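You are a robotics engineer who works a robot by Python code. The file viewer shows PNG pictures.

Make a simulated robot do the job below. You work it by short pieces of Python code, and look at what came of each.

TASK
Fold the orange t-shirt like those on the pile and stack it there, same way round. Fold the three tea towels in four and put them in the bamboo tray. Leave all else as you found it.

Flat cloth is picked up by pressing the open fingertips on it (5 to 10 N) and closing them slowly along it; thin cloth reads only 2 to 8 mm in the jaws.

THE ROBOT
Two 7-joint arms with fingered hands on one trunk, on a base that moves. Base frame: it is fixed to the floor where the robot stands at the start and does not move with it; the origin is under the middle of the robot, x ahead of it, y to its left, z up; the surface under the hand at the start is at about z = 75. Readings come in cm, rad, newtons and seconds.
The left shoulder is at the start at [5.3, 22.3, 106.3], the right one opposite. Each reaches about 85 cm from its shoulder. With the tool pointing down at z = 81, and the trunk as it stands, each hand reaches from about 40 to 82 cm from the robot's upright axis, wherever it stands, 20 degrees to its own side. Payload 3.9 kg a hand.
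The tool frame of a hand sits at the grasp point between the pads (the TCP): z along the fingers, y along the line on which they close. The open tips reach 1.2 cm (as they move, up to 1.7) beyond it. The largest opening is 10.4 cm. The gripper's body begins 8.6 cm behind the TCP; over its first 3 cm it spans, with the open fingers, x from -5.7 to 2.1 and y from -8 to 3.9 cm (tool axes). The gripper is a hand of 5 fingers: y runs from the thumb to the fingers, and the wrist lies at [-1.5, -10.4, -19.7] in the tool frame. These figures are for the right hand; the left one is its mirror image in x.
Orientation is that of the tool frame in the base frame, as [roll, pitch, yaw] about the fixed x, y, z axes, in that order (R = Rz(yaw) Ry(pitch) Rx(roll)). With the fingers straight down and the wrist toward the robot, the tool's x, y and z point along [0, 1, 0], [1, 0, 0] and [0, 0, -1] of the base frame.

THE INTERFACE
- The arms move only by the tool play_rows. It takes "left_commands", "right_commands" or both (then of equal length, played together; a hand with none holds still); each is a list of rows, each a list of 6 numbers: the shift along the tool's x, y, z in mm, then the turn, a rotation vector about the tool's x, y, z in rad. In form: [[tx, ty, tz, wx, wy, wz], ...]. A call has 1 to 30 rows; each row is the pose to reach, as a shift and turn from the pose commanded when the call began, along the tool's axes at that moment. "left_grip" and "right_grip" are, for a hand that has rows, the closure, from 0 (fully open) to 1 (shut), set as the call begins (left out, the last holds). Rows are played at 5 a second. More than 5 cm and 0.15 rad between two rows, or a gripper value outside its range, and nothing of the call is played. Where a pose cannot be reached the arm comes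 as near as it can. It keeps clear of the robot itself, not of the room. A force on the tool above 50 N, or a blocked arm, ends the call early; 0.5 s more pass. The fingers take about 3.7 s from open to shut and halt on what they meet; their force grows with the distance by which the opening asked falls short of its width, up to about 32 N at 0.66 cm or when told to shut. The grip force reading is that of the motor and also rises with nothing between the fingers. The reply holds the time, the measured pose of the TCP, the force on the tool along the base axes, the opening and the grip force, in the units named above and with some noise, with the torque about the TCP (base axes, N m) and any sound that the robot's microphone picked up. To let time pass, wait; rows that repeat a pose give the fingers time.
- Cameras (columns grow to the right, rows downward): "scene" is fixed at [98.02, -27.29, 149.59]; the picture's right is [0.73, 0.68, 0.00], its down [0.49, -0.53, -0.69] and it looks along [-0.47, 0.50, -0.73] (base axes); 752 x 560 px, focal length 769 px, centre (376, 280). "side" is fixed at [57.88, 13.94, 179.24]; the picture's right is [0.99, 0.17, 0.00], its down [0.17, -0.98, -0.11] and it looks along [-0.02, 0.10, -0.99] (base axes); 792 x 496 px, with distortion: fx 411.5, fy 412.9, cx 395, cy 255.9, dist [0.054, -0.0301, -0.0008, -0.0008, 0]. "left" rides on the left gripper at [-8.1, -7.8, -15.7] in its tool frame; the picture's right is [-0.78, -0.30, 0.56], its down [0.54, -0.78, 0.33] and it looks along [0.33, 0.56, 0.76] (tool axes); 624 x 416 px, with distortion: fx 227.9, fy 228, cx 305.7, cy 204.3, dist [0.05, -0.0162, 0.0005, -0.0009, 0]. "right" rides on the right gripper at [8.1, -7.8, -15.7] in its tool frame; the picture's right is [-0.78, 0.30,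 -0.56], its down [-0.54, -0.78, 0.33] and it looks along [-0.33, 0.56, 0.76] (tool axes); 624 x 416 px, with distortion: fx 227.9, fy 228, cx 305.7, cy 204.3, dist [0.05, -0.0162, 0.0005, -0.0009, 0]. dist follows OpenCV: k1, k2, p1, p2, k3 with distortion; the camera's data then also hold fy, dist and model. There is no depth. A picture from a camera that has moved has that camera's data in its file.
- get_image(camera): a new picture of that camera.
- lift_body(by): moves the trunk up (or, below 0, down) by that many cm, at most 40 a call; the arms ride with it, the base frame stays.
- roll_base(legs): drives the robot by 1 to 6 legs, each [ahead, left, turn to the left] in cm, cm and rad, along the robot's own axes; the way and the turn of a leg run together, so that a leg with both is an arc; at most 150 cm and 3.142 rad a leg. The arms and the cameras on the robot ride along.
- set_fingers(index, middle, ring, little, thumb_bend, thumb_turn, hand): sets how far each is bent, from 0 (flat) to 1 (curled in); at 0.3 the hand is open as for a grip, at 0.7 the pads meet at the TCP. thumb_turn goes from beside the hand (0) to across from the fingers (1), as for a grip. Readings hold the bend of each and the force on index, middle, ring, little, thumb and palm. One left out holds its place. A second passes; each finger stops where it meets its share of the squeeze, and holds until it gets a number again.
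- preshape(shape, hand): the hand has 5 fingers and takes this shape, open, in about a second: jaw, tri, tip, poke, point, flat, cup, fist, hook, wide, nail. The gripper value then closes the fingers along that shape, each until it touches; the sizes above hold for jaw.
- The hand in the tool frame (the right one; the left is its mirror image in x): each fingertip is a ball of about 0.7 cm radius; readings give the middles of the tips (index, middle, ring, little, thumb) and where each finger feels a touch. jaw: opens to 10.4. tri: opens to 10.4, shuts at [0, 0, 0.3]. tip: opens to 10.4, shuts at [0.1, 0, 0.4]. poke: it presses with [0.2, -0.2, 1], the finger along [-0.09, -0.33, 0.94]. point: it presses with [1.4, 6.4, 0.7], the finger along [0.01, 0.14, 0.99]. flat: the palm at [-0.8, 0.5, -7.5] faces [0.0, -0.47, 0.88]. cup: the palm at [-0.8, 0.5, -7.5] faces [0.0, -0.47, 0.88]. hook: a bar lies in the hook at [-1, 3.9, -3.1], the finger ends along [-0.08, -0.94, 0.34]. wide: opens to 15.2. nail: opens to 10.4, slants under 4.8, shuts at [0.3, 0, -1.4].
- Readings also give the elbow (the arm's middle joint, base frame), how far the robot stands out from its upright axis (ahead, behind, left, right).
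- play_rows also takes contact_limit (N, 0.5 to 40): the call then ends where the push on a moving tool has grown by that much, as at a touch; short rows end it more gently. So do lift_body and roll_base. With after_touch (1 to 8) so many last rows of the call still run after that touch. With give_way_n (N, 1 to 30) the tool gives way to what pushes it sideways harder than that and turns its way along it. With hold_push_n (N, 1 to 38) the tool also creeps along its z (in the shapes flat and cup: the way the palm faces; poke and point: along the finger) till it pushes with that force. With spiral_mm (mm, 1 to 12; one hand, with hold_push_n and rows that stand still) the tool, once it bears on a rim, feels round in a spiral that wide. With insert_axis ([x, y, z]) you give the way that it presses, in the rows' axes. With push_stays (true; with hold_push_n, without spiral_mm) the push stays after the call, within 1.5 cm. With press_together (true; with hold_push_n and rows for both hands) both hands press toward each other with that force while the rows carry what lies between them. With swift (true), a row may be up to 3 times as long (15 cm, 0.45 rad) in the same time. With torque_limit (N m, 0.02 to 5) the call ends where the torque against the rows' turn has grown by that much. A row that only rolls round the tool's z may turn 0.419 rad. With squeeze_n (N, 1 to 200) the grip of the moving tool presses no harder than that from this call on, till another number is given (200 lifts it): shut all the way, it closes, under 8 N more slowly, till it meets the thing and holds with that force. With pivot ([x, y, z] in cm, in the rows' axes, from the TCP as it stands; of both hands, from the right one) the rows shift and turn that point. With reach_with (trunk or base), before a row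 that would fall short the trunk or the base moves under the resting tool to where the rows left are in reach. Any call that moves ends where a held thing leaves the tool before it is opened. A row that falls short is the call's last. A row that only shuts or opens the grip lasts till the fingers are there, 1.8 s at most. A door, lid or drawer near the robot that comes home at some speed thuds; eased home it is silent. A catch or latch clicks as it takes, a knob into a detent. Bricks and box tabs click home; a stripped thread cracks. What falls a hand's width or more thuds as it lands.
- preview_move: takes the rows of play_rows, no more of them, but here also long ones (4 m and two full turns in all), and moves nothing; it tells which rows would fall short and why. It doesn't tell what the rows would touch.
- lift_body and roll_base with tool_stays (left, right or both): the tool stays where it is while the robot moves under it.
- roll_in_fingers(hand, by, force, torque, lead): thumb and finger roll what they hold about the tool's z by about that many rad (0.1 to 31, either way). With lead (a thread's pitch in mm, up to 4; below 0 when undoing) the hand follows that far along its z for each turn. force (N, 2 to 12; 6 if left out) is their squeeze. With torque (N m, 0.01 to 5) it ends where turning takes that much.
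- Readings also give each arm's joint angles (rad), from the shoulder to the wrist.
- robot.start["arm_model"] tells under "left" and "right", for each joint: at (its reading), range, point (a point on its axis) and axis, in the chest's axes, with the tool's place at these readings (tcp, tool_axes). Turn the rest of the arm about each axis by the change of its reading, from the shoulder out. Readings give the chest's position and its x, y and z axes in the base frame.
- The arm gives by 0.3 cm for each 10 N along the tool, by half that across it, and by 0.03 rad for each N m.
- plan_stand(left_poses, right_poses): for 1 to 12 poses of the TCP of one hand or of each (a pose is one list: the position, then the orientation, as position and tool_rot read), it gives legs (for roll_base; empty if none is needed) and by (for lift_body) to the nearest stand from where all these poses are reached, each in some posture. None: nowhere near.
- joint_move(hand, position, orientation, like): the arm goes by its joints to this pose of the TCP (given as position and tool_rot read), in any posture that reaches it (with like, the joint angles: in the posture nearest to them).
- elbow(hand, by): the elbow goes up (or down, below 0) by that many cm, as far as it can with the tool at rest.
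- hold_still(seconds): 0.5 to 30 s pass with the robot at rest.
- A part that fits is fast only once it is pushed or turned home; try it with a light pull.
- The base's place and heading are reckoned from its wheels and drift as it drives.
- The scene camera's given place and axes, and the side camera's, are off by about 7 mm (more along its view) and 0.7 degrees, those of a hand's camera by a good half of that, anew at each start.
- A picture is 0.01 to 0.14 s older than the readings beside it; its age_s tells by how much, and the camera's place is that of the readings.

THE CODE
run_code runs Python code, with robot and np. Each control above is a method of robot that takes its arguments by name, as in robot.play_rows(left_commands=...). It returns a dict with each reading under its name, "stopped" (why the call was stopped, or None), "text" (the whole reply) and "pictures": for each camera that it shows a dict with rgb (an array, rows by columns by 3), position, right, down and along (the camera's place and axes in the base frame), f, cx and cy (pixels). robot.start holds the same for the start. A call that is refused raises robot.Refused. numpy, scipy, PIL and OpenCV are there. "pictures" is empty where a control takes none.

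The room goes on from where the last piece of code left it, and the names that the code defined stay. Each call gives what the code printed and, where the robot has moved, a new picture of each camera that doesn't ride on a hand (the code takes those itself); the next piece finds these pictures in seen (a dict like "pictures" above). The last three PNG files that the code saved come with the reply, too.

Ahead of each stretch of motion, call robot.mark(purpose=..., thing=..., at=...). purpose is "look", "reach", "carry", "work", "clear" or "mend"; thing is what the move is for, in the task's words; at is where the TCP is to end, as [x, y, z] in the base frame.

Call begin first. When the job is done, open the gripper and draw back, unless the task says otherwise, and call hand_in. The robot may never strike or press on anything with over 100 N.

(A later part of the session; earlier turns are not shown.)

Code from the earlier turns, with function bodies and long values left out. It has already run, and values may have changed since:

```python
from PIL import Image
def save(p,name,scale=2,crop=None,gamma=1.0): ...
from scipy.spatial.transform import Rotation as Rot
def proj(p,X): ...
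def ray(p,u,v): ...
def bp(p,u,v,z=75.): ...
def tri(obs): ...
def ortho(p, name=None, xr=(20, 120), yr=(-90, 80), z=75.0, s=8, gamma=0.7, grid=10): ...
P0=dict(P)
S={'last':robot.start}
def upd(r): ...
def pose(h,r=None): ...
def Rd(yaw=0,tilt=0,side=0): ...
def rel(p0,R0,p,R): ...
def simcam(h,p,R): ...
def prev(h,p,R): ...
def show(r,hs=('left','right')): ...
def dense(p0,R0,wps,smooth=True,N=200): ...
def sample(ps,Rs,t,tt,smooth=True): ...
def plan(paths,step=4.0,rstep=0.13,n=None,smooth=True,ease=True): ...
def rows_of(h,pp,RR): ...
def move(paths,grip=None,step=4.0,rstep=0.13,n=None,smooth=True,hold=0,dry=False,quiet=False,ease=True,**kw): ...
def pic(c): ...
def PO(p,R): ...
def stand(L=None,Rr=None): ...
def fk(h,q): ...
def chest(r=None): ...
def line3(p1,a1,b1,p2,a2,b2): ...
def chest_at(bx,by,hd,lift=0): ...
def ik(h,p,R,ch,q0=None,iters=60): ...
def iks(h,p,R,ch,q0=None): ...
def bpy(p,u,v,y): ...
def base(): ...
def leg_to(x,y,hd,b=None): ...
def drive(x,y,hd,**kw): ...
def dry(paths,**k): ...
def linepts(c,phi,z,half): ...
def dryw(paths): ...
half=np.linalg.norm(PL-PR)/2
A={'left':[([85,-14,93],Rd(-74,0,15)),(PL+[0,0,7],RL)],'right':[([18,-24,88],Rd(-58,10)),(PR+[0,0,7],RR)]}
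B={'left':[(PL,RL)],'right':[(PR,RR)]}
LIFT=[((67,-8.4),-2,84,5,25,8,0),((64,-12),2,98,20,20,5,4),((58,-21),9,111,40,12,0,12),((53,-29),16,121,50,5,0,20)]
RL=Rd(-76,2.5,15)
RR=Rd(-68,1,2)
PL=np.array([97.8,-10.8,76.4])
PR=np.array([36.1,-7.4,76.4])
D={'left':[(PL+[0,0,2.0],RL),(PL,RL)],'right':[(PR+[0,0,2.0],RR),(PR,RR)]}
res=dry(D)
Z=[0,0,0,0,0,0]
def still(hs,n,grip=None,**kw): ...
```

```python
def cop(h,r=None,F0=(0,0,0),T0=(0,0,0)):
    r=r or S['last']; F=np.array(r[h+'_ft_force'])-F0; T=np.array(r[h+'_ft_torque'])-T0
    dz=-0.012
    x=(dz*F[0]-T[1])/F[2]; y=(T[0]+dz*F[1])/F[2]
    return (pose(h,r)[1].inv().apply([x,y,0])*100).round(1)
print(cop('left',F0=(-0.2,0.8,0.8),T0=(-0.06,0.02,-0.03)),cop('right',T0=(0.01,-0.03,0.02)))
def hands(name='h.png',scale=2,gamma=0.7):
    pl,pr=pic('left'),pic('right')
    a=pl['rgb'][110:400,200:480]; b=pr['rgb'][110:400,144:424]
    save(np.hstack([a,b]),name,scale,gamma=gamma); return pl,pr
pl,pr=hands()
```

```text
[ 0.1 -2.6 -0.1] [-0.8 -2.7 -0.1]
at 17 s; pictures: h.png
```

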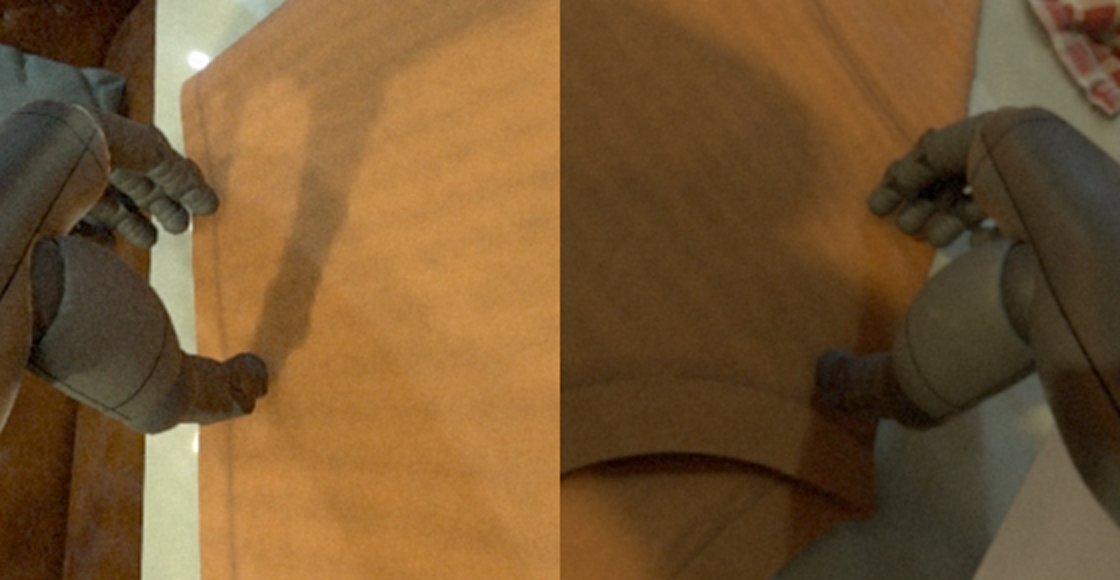

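```python
rowsL=[[0,0,0,0.03,0,0]]*14
r=upd(robot.play_rows(left_commands=rowsL,right_commands=rowsL,left_grip=1,right_grip=1,hold_push_n=7)); show(r)
print(r['left_fingertips'],r['right_fingertips'])
pl,pr=hands()
```

```text
t 20.2 stopped: None
  left [97.87, -10.85, 76.52] [3.114, -0.265, 0.26] F [-0.7, 0.9, 6.8] open 0.0 gf 32.0 ff [0.0, 0.0, 0.1, 0.1, 0.0, 0.1]
  right [36.2, -7.3, 76.33] [-3.128, -0.037, 0.383] F [1.3, 1.0, 5.4] open 0.0 gf 31.8 ff [0.0, 0.1, 0.1, 0.1, 0.0, 0.1]
[[-0.54, 0.69, 0.35], [0.95, 0.32, 0.49], [2.73, 0.03, 0.15], [4.15, 0.16, -1.24], [0.04, -0.9, 0.33]] [[0.69, 0.43, 0.47], [-1.23, 0.21, 0.26], [-2.68, -0.07, 0.07], [-4.4, 0.25, -1.25], [0.04, -0.96, 0.27]]
at 21 s; pictures: scene, side, h.png
```

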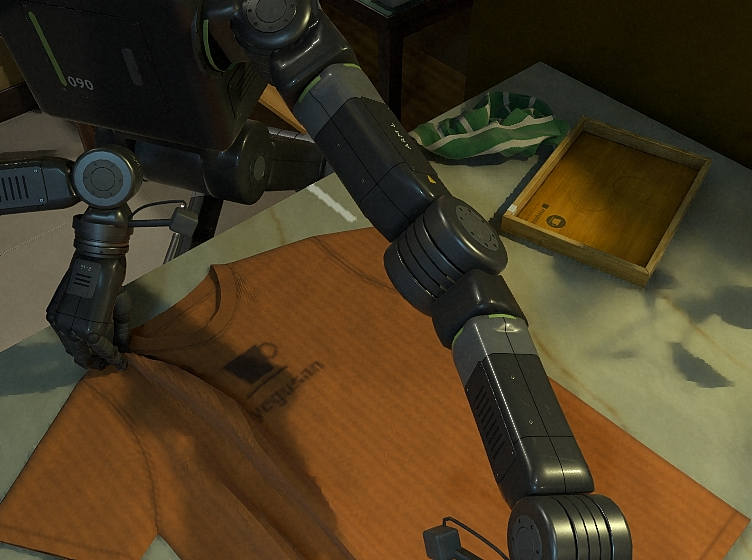

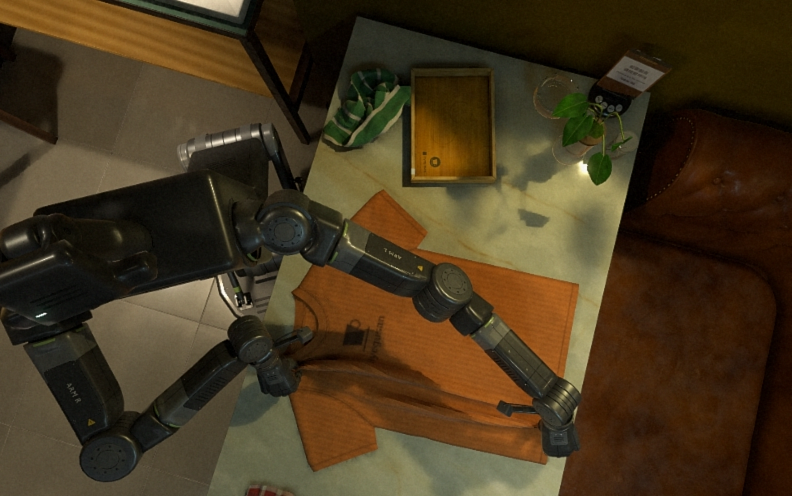

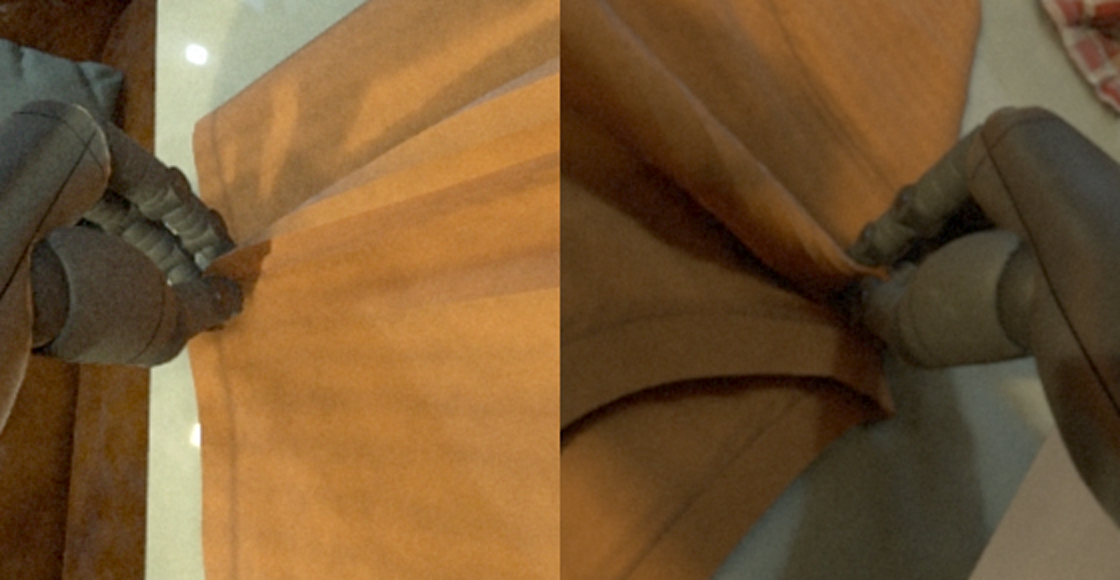

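```python
robot.mark(purpose='work',thing='orange t-shirt',at=[97.9,-10.9,85])
pL,_=pose('left'); pR,_=pose('right'); half=np.linalg.norm(pL-pR)/2; print(half)
r=move({'left':[(pL+[0.2,0,9],Rd(-76,5,18))],'right':[(pR+[-0.1,0,9.2],Rd(-68,4,3))]},step=1.8)
pl,pr=pic('left'),pic('right')
save(np.hstack([pl['rgb'],pr['rgb']]),'h.png',1.25,gamma=0.7)
```

```text
30.886192303357824
t 22.7 stopped: None
  left [98.11, -10.86, 85.08] [3.066, -0.315, 0.271] F [-1.6, 0.9, 0.3] open 0.0 gf 31.5 ff [0.1, 0.0, 0.1, 0.0, 0.0, 0.0]
  right [36.04, -7.36, 85.2] [3.073, -0.052, 0.386] F [1.3, -0.3, -0.5] open 0.0 gf 31.8 ff [0.0, 0.0, 0.1, 0.1, 0.0, 0.0]
at 23 s; pictures: scene, side, h.png
```

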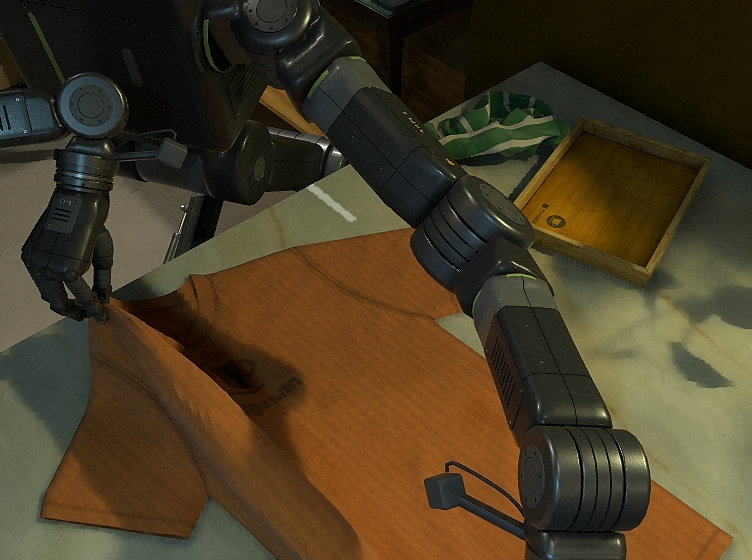

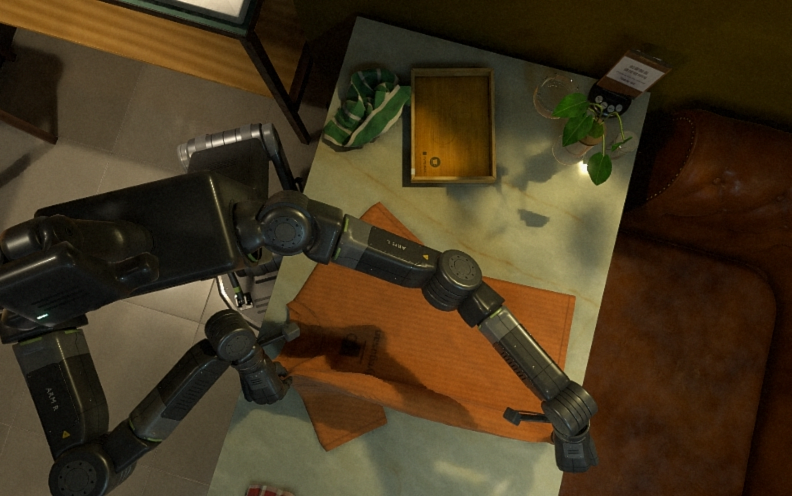

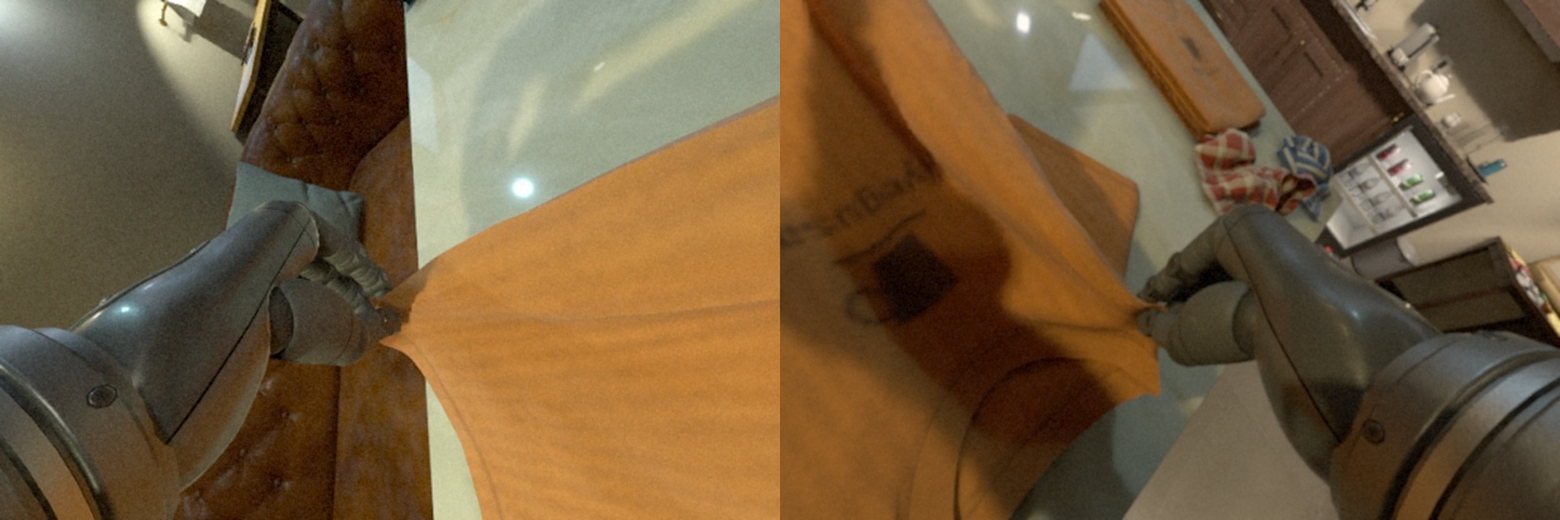

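```python
half=31.45
B={'left':[],'right':[]}
for c,phi,z,tl,sl,sr,dy in [((66,-10),-1,98,18,18,3,2),((60,-19),8,111,36,12,0,10),((54,-28),16,121,48,5,0,18)]:
    l,rr=linepts(c,phi,z,half); B['left'].append((l,Rd(-76+dy,tl,sl))); B['right'].append((rr,Rd(-68+dy,tl,sr)))
res=dry(B,step=2.5); print(res)
if 'every' in res:
    robot.mark(purpose='work',thing='orange t-shirt',at=[float(v) for v in B['left'][-1][0]+[0,0,14]])
    r=move(B,step=2.5)
    if not r['stopped']:
        r=upd(robot.lift_body(by=14)); show(r); print(r['chest position'],r['chest axes'],r['trunk travel left (down, up)'])
    pl,pr=pic('left'),pic('right')
    save(np.hstack([pl['rgb'],pr['rgb']]),'h.png',1.25,gamma=0.7)
```

```text
[27] every row is in reach
t 29.2 stopped: None
  left [84.18, -19.13, 121.09] [2.302, -0.056, 0.623] F [-0.5, 0.8, 0.3] open 0.0 gf 31.7 ff [0.0, 0.0, 0.1, 0.0, 0.0, 0.0]
  right [23.79, -36.62, 121.1] [2.306, 0.0, 0.702] F [1.8, 0.4, -0.7] open 0.0 gf 31.6 ff [0.0, 0.0, 0.0, 0.0, 0.0, 0.0]
t 31.6 stopped: None
  left [84.25, -19.15, 134.99] [2.299, -0.055, 0.621] F [-0.2, 0.7, 0.0] open 0.0 gf 31.7 ff [0.0, 0.0, 0.0, 0.1, 0.0, 0.0]
  right [23.87, -36.66, 135.03] [2.3, 0.0, 0.7] F [1.8, 0.1, -0.5] open 0.0 gf 32.3 ff [0.0, 0.1, 0.0, 0.0, 0.0, 0.1]
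[12.71, 22.07, 121.25] [[0.3967, -0.9178, -0.0184], [0.9179, 0.3968, -0.0008], [0.0081, -0.0166, 0.9998]] [-32.7, 6.5]
at 32 s; pictures: scene, side, h.png
```

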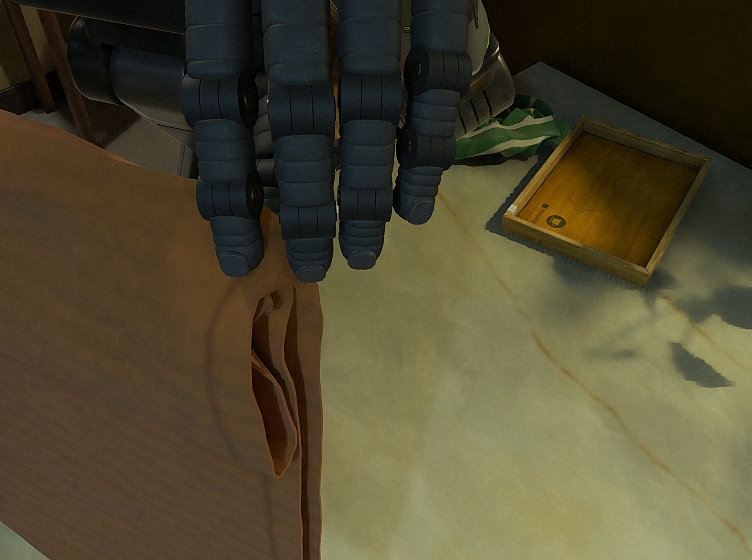

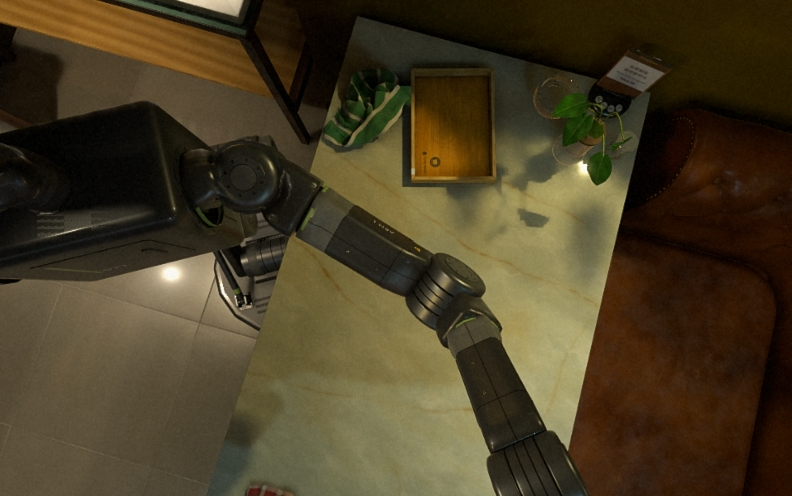

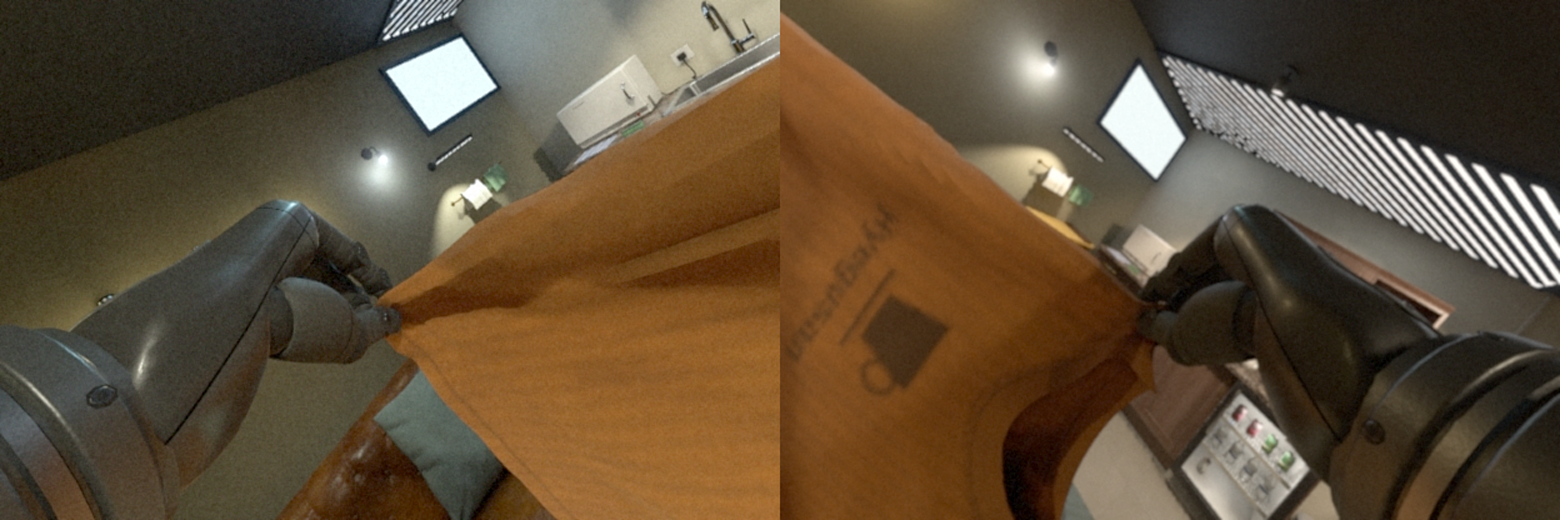

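```python
def chest_at(bx,by,hd,lift=0):
    pitch=np.interp(lift,[-15,0,14,21],[0.55,0.152,0.018,0.0]); cx=np.interp(lift,[-15,0,14,21],[13,1.6,-2.05,-2.5])
    c=np.array([cx,0,106.9+lift]); C=Rot.from_euler('y',pitch).as_matrix()
    Z=Rot.from_euler('z',hd,degrees=True).as_matrix()
    return Z@c+[bx,by,0], Z@C
LAY=[((88,6),88,130,55),((93,3),90,126,58),((81,2.8),90,111,52),((62,2.8),90,93.5,40),((45,2.8),90,81,32),((38.5,2.8),90,77.5,30)]
for st in [(10,3,0,5),(12,3,0,7)]:
    ch=chest_at(*st); print(st); q={h:S['last'][h+'_joint angles'] for h in ['left','right']}
    for c,phi,z,tl in LAY:
        l,rr=linepts(c,phi,z,half); s=''
        for h,p,yw in [('left',l,8),('right',rr,12)]:
            o=ik(h,p,Rd(yw,tl),ch,q[h]); q[h]=o['q']; s+=f" | {h} e{o['err']:.1f} m{o['margin']:.2f}(j{o['j']}) elb{o['elbow'].round(0)}"
        print(c,z,s)
```

```text
(10, 3, 0, 5)
(88, 6) 130  | left e0.0 m0.78(j2) elb[ 45.  37. 112.] | right e0.0 m0.29(j7) elb[ 37. -38. 126.]
(93, 3) 126  | left e0.0 m0.70(j2) elb[ 46.  34. 111.] | right e24.7 m0.02(j7) elb[ 44. -32. 116.]
(81, 2.8) 111  | left e0.0 m0.86(j4) elb[38. 41. 95.] | right e0.0 m0.42(j5) elb[ 33. -46. 106.]
(62, 2.8) 93.5  | left e0.0 m0.23(j4) elb[19. 46. 87.] | right e0.0 m0.27(j5) elb[ 16. -47.  94.]
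(45, 2.8) 81  | left e0.2 m0.02(j4) elb[-3. 43. 90.] | right e0.0 m0.14(j4) elb[ -3. -42.  95.]
(38.5, 2.8) 77.5  | left e0.0 m0.03(j4) elb[-11.  35.  92.] | right e0.0 m0.12(j7) elb[ -8. -40.  99.]
(12, 3, 0, 7)
(88, 6) 130  | left e0.0 m0.82(j2) elb[ 46.  38. 111.] | right e0.0 m0.49(j7) elb[ 38. -41. 124.]
(93, 3) 126  | left e0.0 m0.73(j2) elb[ 46.  35. 110.] | right e0.0 m0.43(j3) elb[ 41. -36. 125.]
(81, 2.8) 111  | left e0.0 m0.79(j4) elb[38. 41. 95.] | right e0.0 m0.38(j5) elb[ 33. -46. 105.]
(62, 2.8) 93.5  | left e0.0 m0.21(j4) elb[18. 46. 88.] | right e0.0 m0.24(j5) elb[ 15. -46.  95.]
(45, 2.8) 81  | left e0.0 m0.05(j4) elb[-4. 41. 92.] | right e0.0 m0.14(j5) elb[ -3. -41.  97.]
(38.5, 2.8) 77.5  | left e0.0 m0.08(j4) elb[-10.  34.  95.] | right e0.0 m0.09(j5) elb[ -7. -39. 101.]
at 32 s; pictures: none, as the robot has not moved
```

```python
for st in [(14,3,0,14),(17,3,0,14),(19,3,0,14)]:
    ch=chest_at(*st); print(st); q={h:S['last'][h+'_joint angles'] for h in ['left','right']}
    for c,phi,z,tl in LAY+[((86,-8),90,76.4,0)]:
        l,rr=linepts(c,phi,z,half if z>77 else 20); s=''
        for h,p,yw in [('left',l,8),('right',rr,12)]:
            o=ik(h,p,Rd(yw,tl),ch,q[h]); q[h]=o['q']; s+=f" | {h} e{o['err']:.1f} m{o['margin']:.2f}(j{o['j']}) elb{o['elbow'].round(0)}"
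        print(c,z,s)
```

```text
(14, 3, 0, 14)
(88, 6) 130  | left e0.0 m0.86(j2) elb[ 44.  39. 113.] | right e0.0 m0.52(j5) elb[ 39. -42. 123.]
(93, 3) 126  | left e0.0 m0.75(j2) elb[ 45.  36. 111.] | right e0.0 m0.50(j7) elb[ 42. -39. 125.]
(81, 2.8) 111  | left e0.0 m0.80(j4) elb[35. 40. 99.] | right e0.0 m0.28(j5) elb[ 32. -44. 107.]
(62, 2.8) 93.5  | left e0.0 m0.33(j4) elb[14. 42. 93.] | right e0.0 m0.16(j5) elb[ 13. -44.  99.]
(45, 2.8) 81  | left e0.0 m0.28(j4) elb[-4. 36. 97.] | right e0.0 m0.07(j5) elb[ -2. -40. 102.]
(38.5, 2.8) 77.5  | left e0.0 m0.24(j1) elb[ -9.  32. 100.] | right e0.0 m0.04(j7) elb[ -6. -38. 105.]
(86, -8) 76.4  | left e3.3 m0.07(j4) elb[ 45.  18. 109.] | right e26.4 m0.02(j7) elb[ 45. -25. 108.]
(17, 3, 0, 14)
(88, 6) 130  | left e0.0 m0.91(j2) elb[ 46.  41. 111.] | right e0.0 m0.46(j5) elb[ 40. -44. 122.]
(93, 3) 126  | left e0.0 m0.80(j2) elb[ 47.  37. 109.] | right e0.0 m0.50(j7) elb[ 43. -42. 121.]
(81, 2.8) 111  | left e0.0 m0.68(j4) elb[36. 42. 98.] | right e0.0 m0.26(j5) elb[ 33. -45. 106.]
(62, 2.8) 93.5  | left e0.0 m0.25(j4) elb[14. 43. 94.] | right e0.0 m0.15(j5) elb[ 13. -43.  99.]
(45, 2.8) 81  | left e0.0 m0.25(j4) elb[-4. 34. 99.] | right e0.0 m0.07(j5) elb[ -1. -39. 104.]
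(38.5, 2.8) 77.5  | left e0.0 m0.16(j1) elb[ -8.  30. 102.] | right e0.0 m0.02(j7) elb[ -4. -38. 106.]
(86, -8) 76.4  | left e0.3 m0.11(j4) elb[ 48.  19. 108.] | right e22.8 m0.02(j7) elb[ 48. -27. 108.]
(19, 3, 0, 14)
(88, 6) 130  | left e0.0 m0.94(j2) elb[ 47.  42. 111.] | right e0.0 m0.44(j5) elb[ 41. -45. 120.]
(93, 3) 126  | left e0.0 m0.83(j2) elb[ 48.  38. 108.] | right e0.0 m0.48(j5) elb[ 44. -43. 119.]
(81, 2.8) 111  | left e0.0 m0.60(j4) elb[36. 42. 98.] | right e0.0 m0.26(j5) elb[ 33. -45. 105.]
(62, 2.8) 93.5  | left e0.0 m0.20(j4) elb[14. 43. 94.] | right e0.0 m0.15(j5) elb[ 13. -43. 100.]
(45, 2.8) 81  | left e0.0 m0.24(j4) elb[ -4.  33. 100.] | right e0.0 m0.06(j5) elb[ -1. -39. 105.]
(38.5, 2.8) 77.5  | left e0.0 m0.10(j1) elb[ -7.  28. 103.] | right e0.1 m0.02(j1) elb[ -4. -37. 108.]
(86, -8) 76.4  | left e0.0 m0.38(j2) elb[ 48.  23. 103.] | right e14.3 m0.02(j7) elb[ 48. -31. 108.]
at 32 s; pictures: none, as the robot has not moved
```

```python
print(S['last']['left_joint angles'],S['last']['right_joint angles'])
def as_from(paths,st):
    b,h0=base(); Zr=Rot.from_euler('z',h0-np.radians(st[2])); dz=st[3] if len(st)>3 else 0
    return {h:[(Zr.apply(np.array(p,float)-[st[0],st[1],dz])+[b[0],b[1],0],Zr*R) for p,R in w] for h,w in paths.items()}
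def laypath(LAY,yl=8,yr=12):
    B={'left':[],'right':[]}
    for c,phi,z,tl in LAY:
        l,rr=linepts(c,phi,z,half); B['left'].append((l,Rd(yl,tl))); B['right'].append((rr,Rd(yr,tl)))
    return B
LAY=[((82,9),87,134,52),((93,3),90,126,52),((80,2.8),90,111,48),((60,2.8),90,92.5,38),((45,2.8),90,80.5,30),((39.5,2.8),90,77.5,28)]
for st in [(14,3,0),(17,3,0)]:
    for yr in [12,25]:
        print(st,yr,dry(as_from(laypath(LAY,8,yr),st)))
```

```text
[1.283, 0.791, -0.222, 1.395, 0.553, -1.087, 0.11] [1.822, 0.84, -1.213, 1.936, -2.384, 1.023, -2.138]
(14, 3, 0) 12 [37] every row is in reach
(14, 3, 0) 25 [37] every row is in reach
(17, 3, 0) 12 [37] every row is in reach
(17, 3, 0) 25 [37] every row is in reach
at 32 s; pictures: scene, side
```

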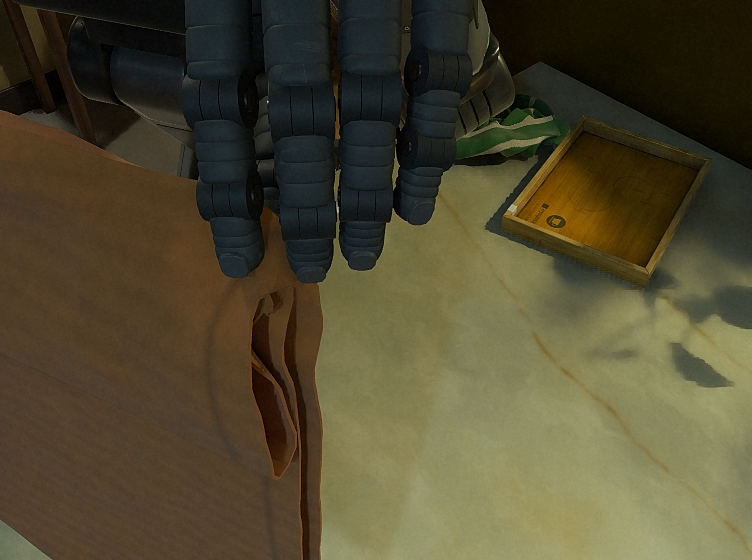

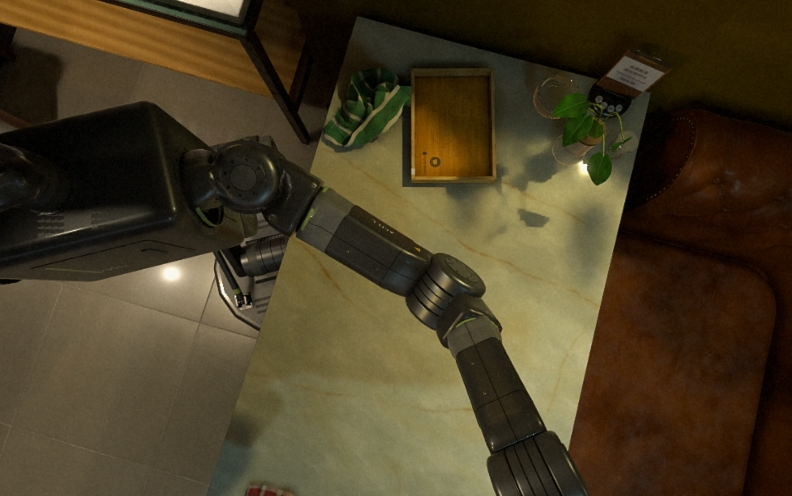

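```python
print(tri([(P0['side'],597,185),(P0['left'],203,152)]))
print(tri([(P0['side'],553,116),(P0['left'],95,202)]))
print(tri([(P0['side'],563,146),(P0['left'],171,188)]))
print(tri([(P0['side'],611,150),(P0['left'],136,144)]))
```

```text
(array([99.13643528, 47.40642592, 86.09439117]), [array([0.1, 0.4]), array([-0.2,  0.3])])
(array([ 81.65050933,  54.53327048, 101.62550629]), [array([-2.3, -2.8]), array([ 2.4, -3.7])])
(array([88.83240451, 53.32377868, 90.44416935]), [array([0.2, 0.4]), array([-0.3,  0.4])])
(array([95.07248978, 50.61373411, 98.88761189]), [array([-0.7, -1.4]), array([ 0.9, -1.2])])
at 32 s; pictures: none, as the robot has not moved
```

```python
LAY=[((85,5),83,133,52),((92.5,0),85,126,52),((80,1.1),85,111,48),((60,2.8),85,92.5,38),((45,4.1),85,80.5,30),((39.5,4.6),85,77.5,28)]
res=dry(as_from(laypath(LAY,5,10),(15,2,-7))); print(res)
if 'every' in res:
    robot.mark(purpose='work',thing='orange t-shirt',at=[85,43,135])
    r=drive(15,2,-7)
    pl,pr=pic('left'),pic('right')
    save(np.hstack([pl['rgb'],pr['rgb']]),'h.png',1.25,gamma=0.7)
```

```text
[35] every row is in reach
t 35.8 stopped: None
  left [83.9, 44.37, 135.02] [2.297, -0.056, 1.681] F [-0.7, 0.3, 0.3] open 0.0 gf 31.7 ff [0.1, 0.0, 0.0, 0.0, 0.1, 0.1]
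  right [69.61, -16.87, 135.1] [2.3, 0.0, 1.758] F [0.5, 1.5, -0.7] open 0.0 gf 31.7 ff [0.0, 0.0, 0.0, 0.1, 0.0, 0.0]
  base [15.18, 1.63, -0.106] chest [12.92, 2.13, 121.26]
at 36 s; pictures: scene, side, h.png
```

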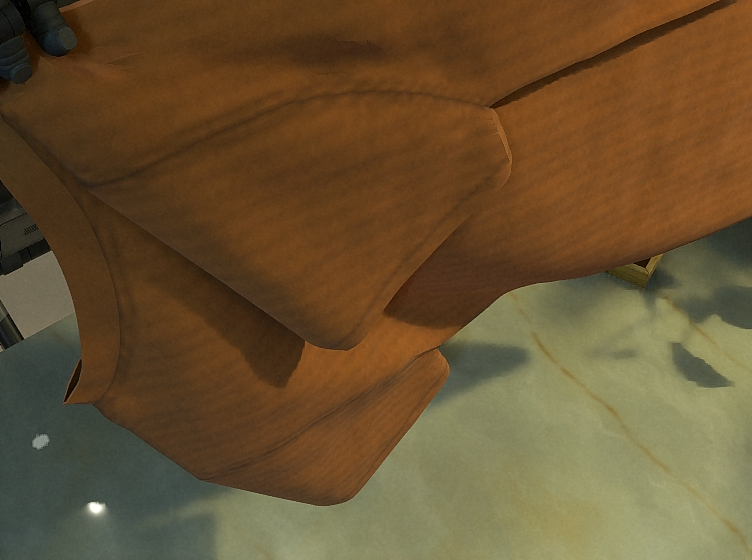

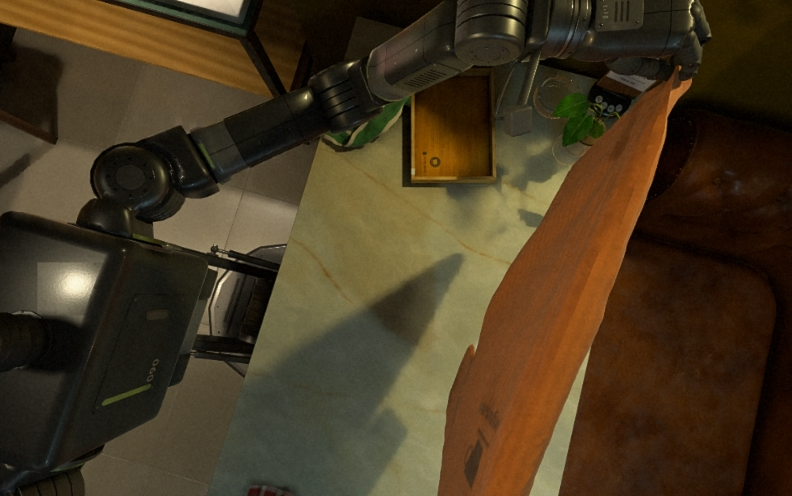

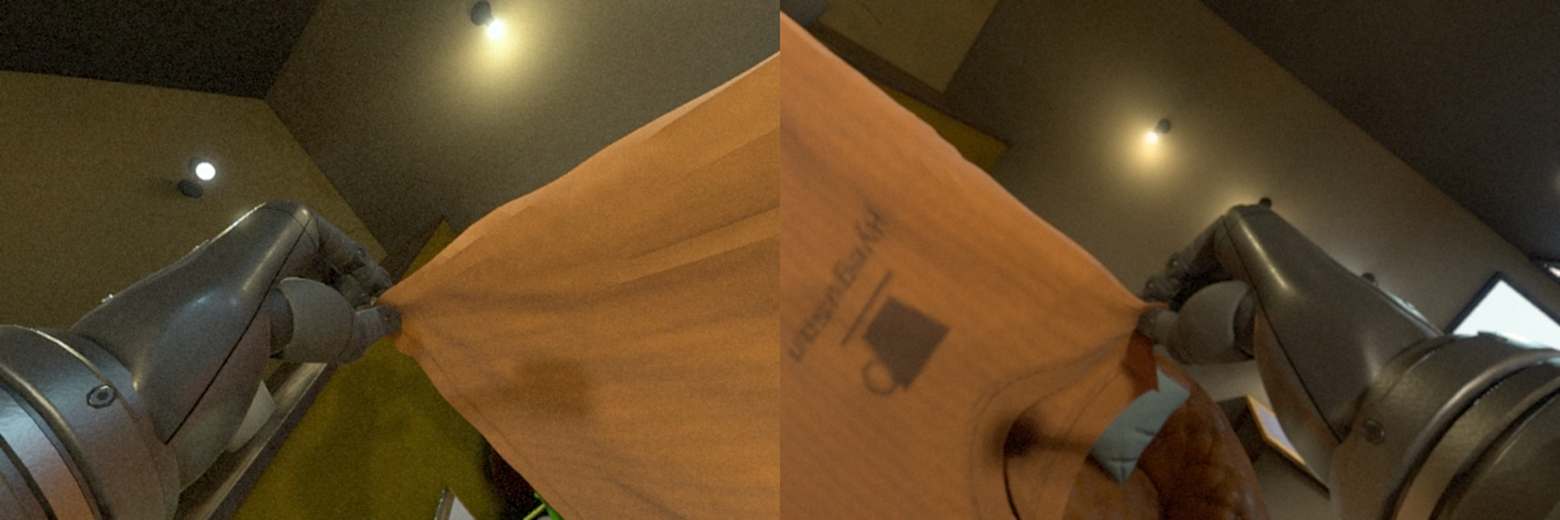

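```python
LAY=[((84,6),82,133,50),((93,0),85,127,52)]
B=laypath(LAY,5,10)
LAY2=[((80,1.1),85,112,48),((60,2.8),85,93,38),((45,4.1),85,80.8,30),((39.5,4.6),85,77.8,28)]
B2=laypath(LAY2,5,10)
res=dry({h:B[h]+B2[h] for h in B}); print(res)
if 'every' in res:
    robot.mark(purpose='work',thing='orange t-shirt',at=[float(v) for v in B2['left'][-1][0]])
    r=move(B,step=2.2)
    if not r['stopped']: r=move(B2,step=2.8)
    ortho(pic('side'),'o1.png',xr=(25,105),yr=(-40,50),s=11,grid=5)
```

```text
[36] every row is in reach
t 40.3 stopped: None
  left [95.74, 31.15, 127.05] [2.237, 0.0, 1.658] F [-0.6, 0.5, 0.1] open 0.0 gf 32.1 ff [0.0, 0.0, 0.0, 0.0, 0.0, 0.0]
  right [90.32, -31.49, 126.97] [2.238, 0.0, 1.749] F [0.4, 1.8, -0.5] open 0.0 gf 31.6 ff [0.0, 0.0, 0.0, 0.0, 0.0, 0.1]
t 47.9 stopped: None
  left [42.1, 36.07, 77.92] [2.653, -0.006, 1.653] F [0.1, -0.4, 0.6] open 0.0 gf 32.2 ff [0.1, 0.0, 0.0, 0.0, 0.0, 0.1]
  right [36.75, -26.94, 77.91] [2.649, -0.005, 1.751] F [0.8, 1.1, 0.0] open 0.0 gf 31.5 ff [0.0, 0.0, 0.1, 0.1, 0.0, 0.0]
at 48 s; pictures: scene, side, o1.png
```

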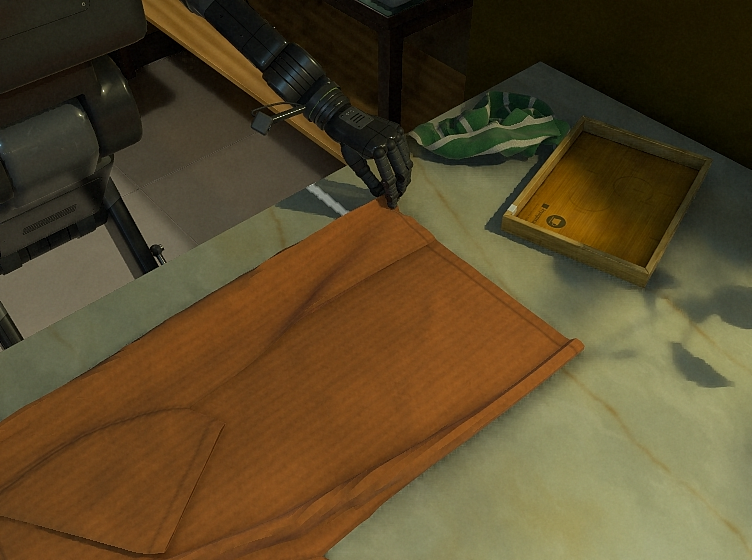

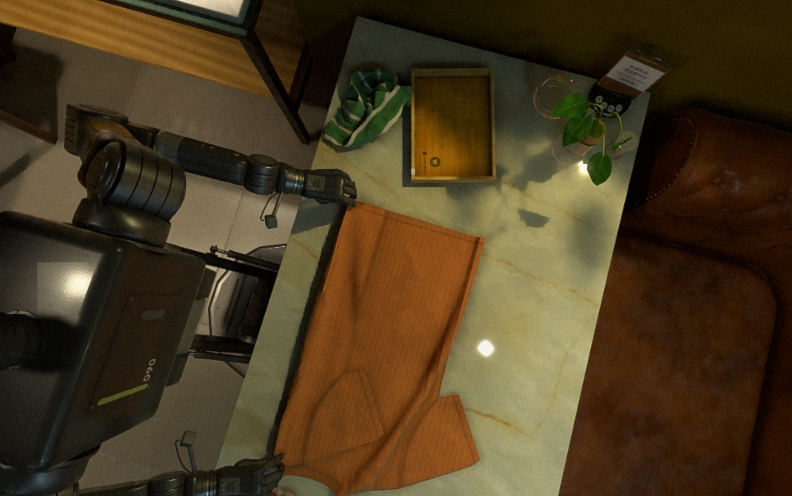

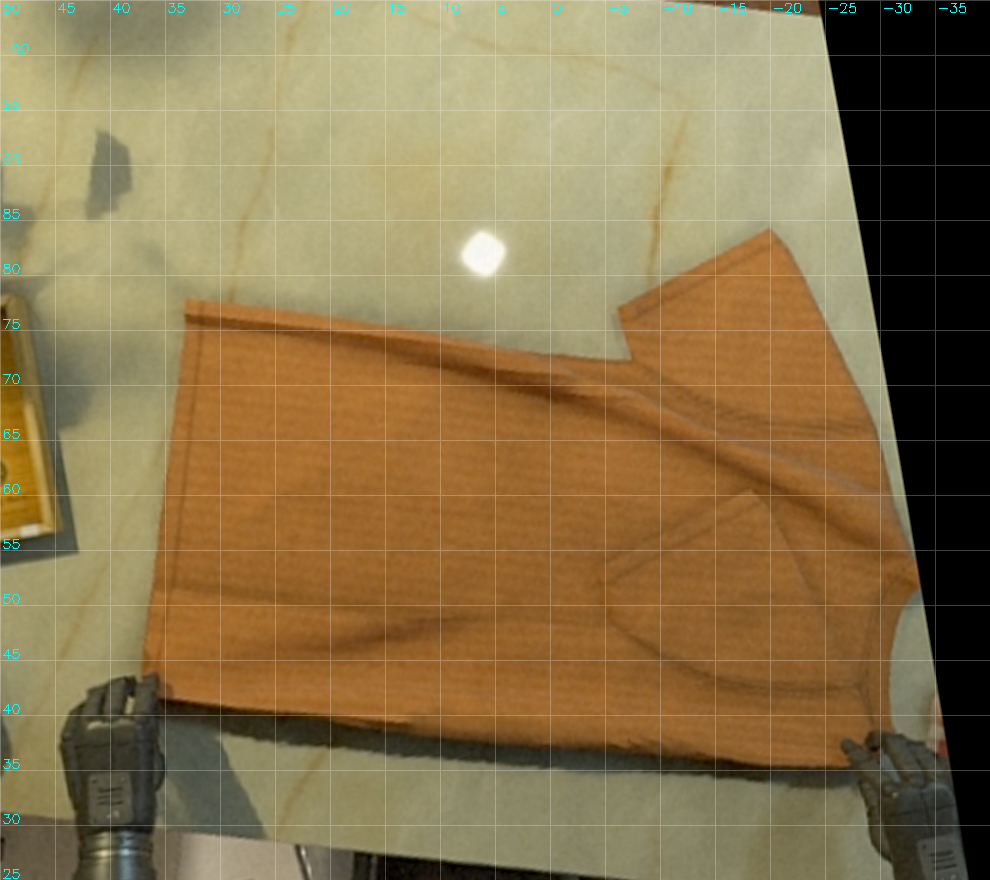

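```python
r=upd(robot.hold_still(seconds=0.5)) if False else S['last']
pL,RLc=pose('left'); pR,RRc=pose('right'); print(pL,pR)
PL=np.array([74.6,30.8,76.5]); PR=np.array([80.3,-18.5,76.5]); RL=Rd(-5,-1,2); RR=Rd(0,-1,0)
C1={'left':[(pL+[-2.5,0,2.0],RLc),(pL+[-3.5,0,7],Rd(3,22))],'right':[(pR+[-2.5,0,2.0],RRc),(pR+[-3.5,0,7],Rd(8,22))]}
C2={'left':[([55,33,88],Rd(0,10)),(PL+[0,0,8],RL)],'right':[([57,-23,88],Rd(4,10)),(PR+[0,0,8],RR)]}
res=dry({h:C1[h]+C2[h]+[((PL if h=='left' else PR),None)] for h in C1}); print(res)
if 'every' in res:
    robot.mark(purpose='clear',thing='orange t-shirt',at=[float(v) for v in C1['left'][-1][0]])
    r=still(['left','right'],5,grip=0.66)
    r=move(C1,step=2)
    robot.mark(purpose='reach',thing='orange t-shirt',at=[float(v) for v in PL])
    r=move(C2,grip={'left':0.68,'right':0.68})
    sd=pic('side'); pl,pr=pic('left'),pic('right')
    ortho(sd,'o1.png',xr=(25,95),yr=(-40,50),s=11,grid=5)
    a=ortho(pl,xr=(55,95),yr=(5,45),s=14,grid=5); b=ortho(pr,xr=(55,95),yr=(-35,5),s=14,grid=5)
    Image.fromarray(np.hstack([a,b])).save('o2.png')
```

```text
[42.1  36.07 77.92] [ 36.75 -26.94  77.91]
[25] right hand would fall short: row 6, 7, 8, 9 (row 6: joint 4, 5 at its end (1 is at the shoulder); short by 1.5 cm and 0.017 rad; another posture of the arm reaches the last pose; with reach_with the robot looks for a place from which the rows are in reach)
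at 48 s; pictures: scene, side
```

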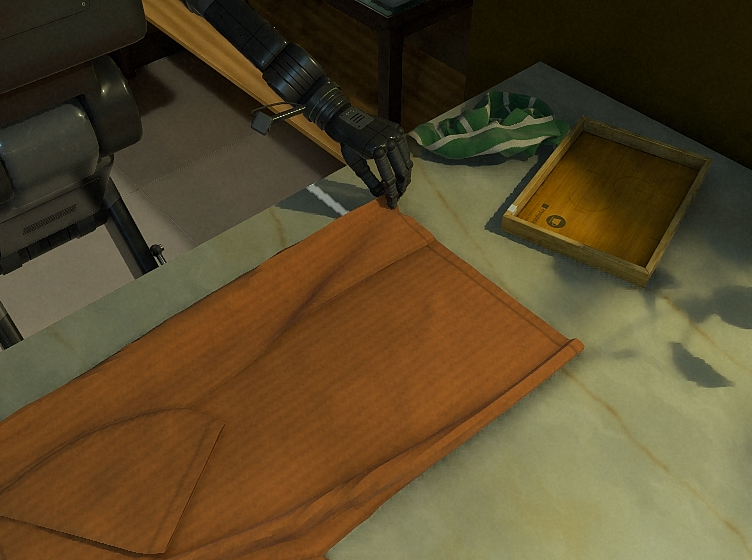

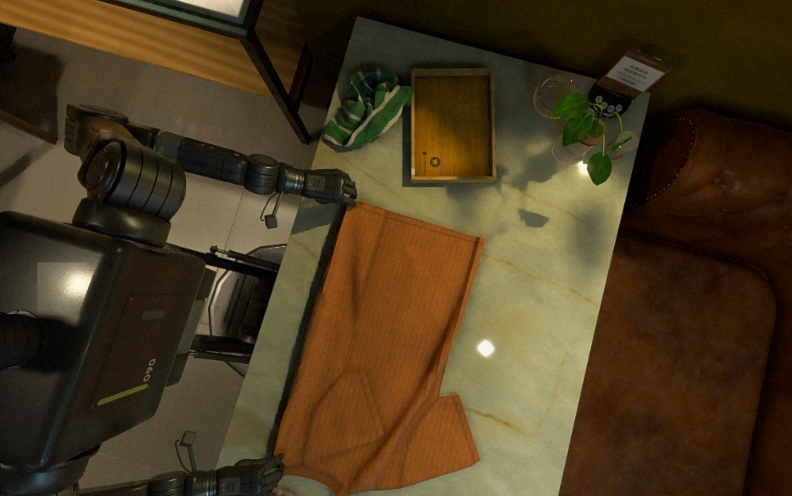

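```python
C1={'left':[(pL+[-2.0,1.5,2.0],RLc),(pL+[-1.5,2.5,5.5],Rd(3,26))],'right':[(pR+[-1.8,-2,2.0],RRc),(pR+[-0.5,-3.5,5.5],Rd(10,26))]}
C2={'left':[([57,35,85],Rd(0,15)),(PL+[0,0,8],RL)],'right':[([57,-26,85],Rd(6,15)),(PR+[0,0,8],RR)]}
res=dry({h:C1[h]+C2[h]+[((PL if h=='left' else PR),None)] for h in C1}); print(res)
if 'every' in res:
    robot.mark(purpose='clear',thing='orange t-shirt',at=[float(v) for v in C1['left'][-1][0]])
    r=still(['left','right'],5,grip=0.66)
    r=move(C1,step=2)
    robot.mark(purpose='reach',thing='orange t-shirt',at=[float(v) for v in PL])
    r=move(C2,grip={'left':0.68,'right':0.68})
    sd=pic('side'); pl,pr=pic('left'),pic('right')
    ortho(sd,'o1.png',xr=(25,95),yr=(-40,50),s=11,grid=5)
    a=ortho(pl,xr=(55,95),yr=(5,45),s=14,grid=5); b=ortho(pr,xr=(55,95),yr=(-35,5),s=14,grid=5)
    Image.fromarray(np.hstack([a,b])).save('o2.png')
```

```text
[24] every row is in reach
t 50.6 stopped: None
  left [42.29, 36.18, 77.78] [2.653, -0.005, 1.652] F [0.1, 1.1, 0.8] open 3.63 gf 0.1 ff [0.1, 0.0, 0.0, 0.0, 0.0, 0.1]
  right [36.77, -26.94, 77.89] [2.651, -0.005, 1.753] F [0.4, -0.2, -0.2] open 3.55 gf 0.0 ff [0.1, 0.0, 0.0, 0.0, 0.1, 0.0]
t 52.7 stopped: None
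  left [40.67, 38.5, 83.45] [2.69, 0.005, 1.624] F [0.0, 1.1, 0.7] open 3.63 gf 0.0 ff [0.1, 0.0, 0.0, 0.1, 0.0, 0.0]
  right [36.38, -30.18, 83.32] [2.69, 0.005, 1.736] F [0.3, -0.4, -0.1] open 3.55 gf 0.0 ff [0.0, 0.0, 0.0, 0.0, 0.1, 0.1]
t 56.9 stopped: None
  left [74.59, 30.97, 84.36] [-3.121, -0.037, 1.486] F [0.1, 0.1, 0.4] open 3.44 gf 0.0 ff [0.0, 0.0, 0.0, 0.1, 0.1, 0.0]
  right [80.27, -18.35, 84.41] [-3.122, 0.003, 1.574] F [0.0, -0.3, -0.1] open 3.38 gf 0.0 ff [0.1, 0.0, 0.0, 0.0, 0.1, 0.2]
at 57 s; pictures: scene, side, o1.png, o2.png
```

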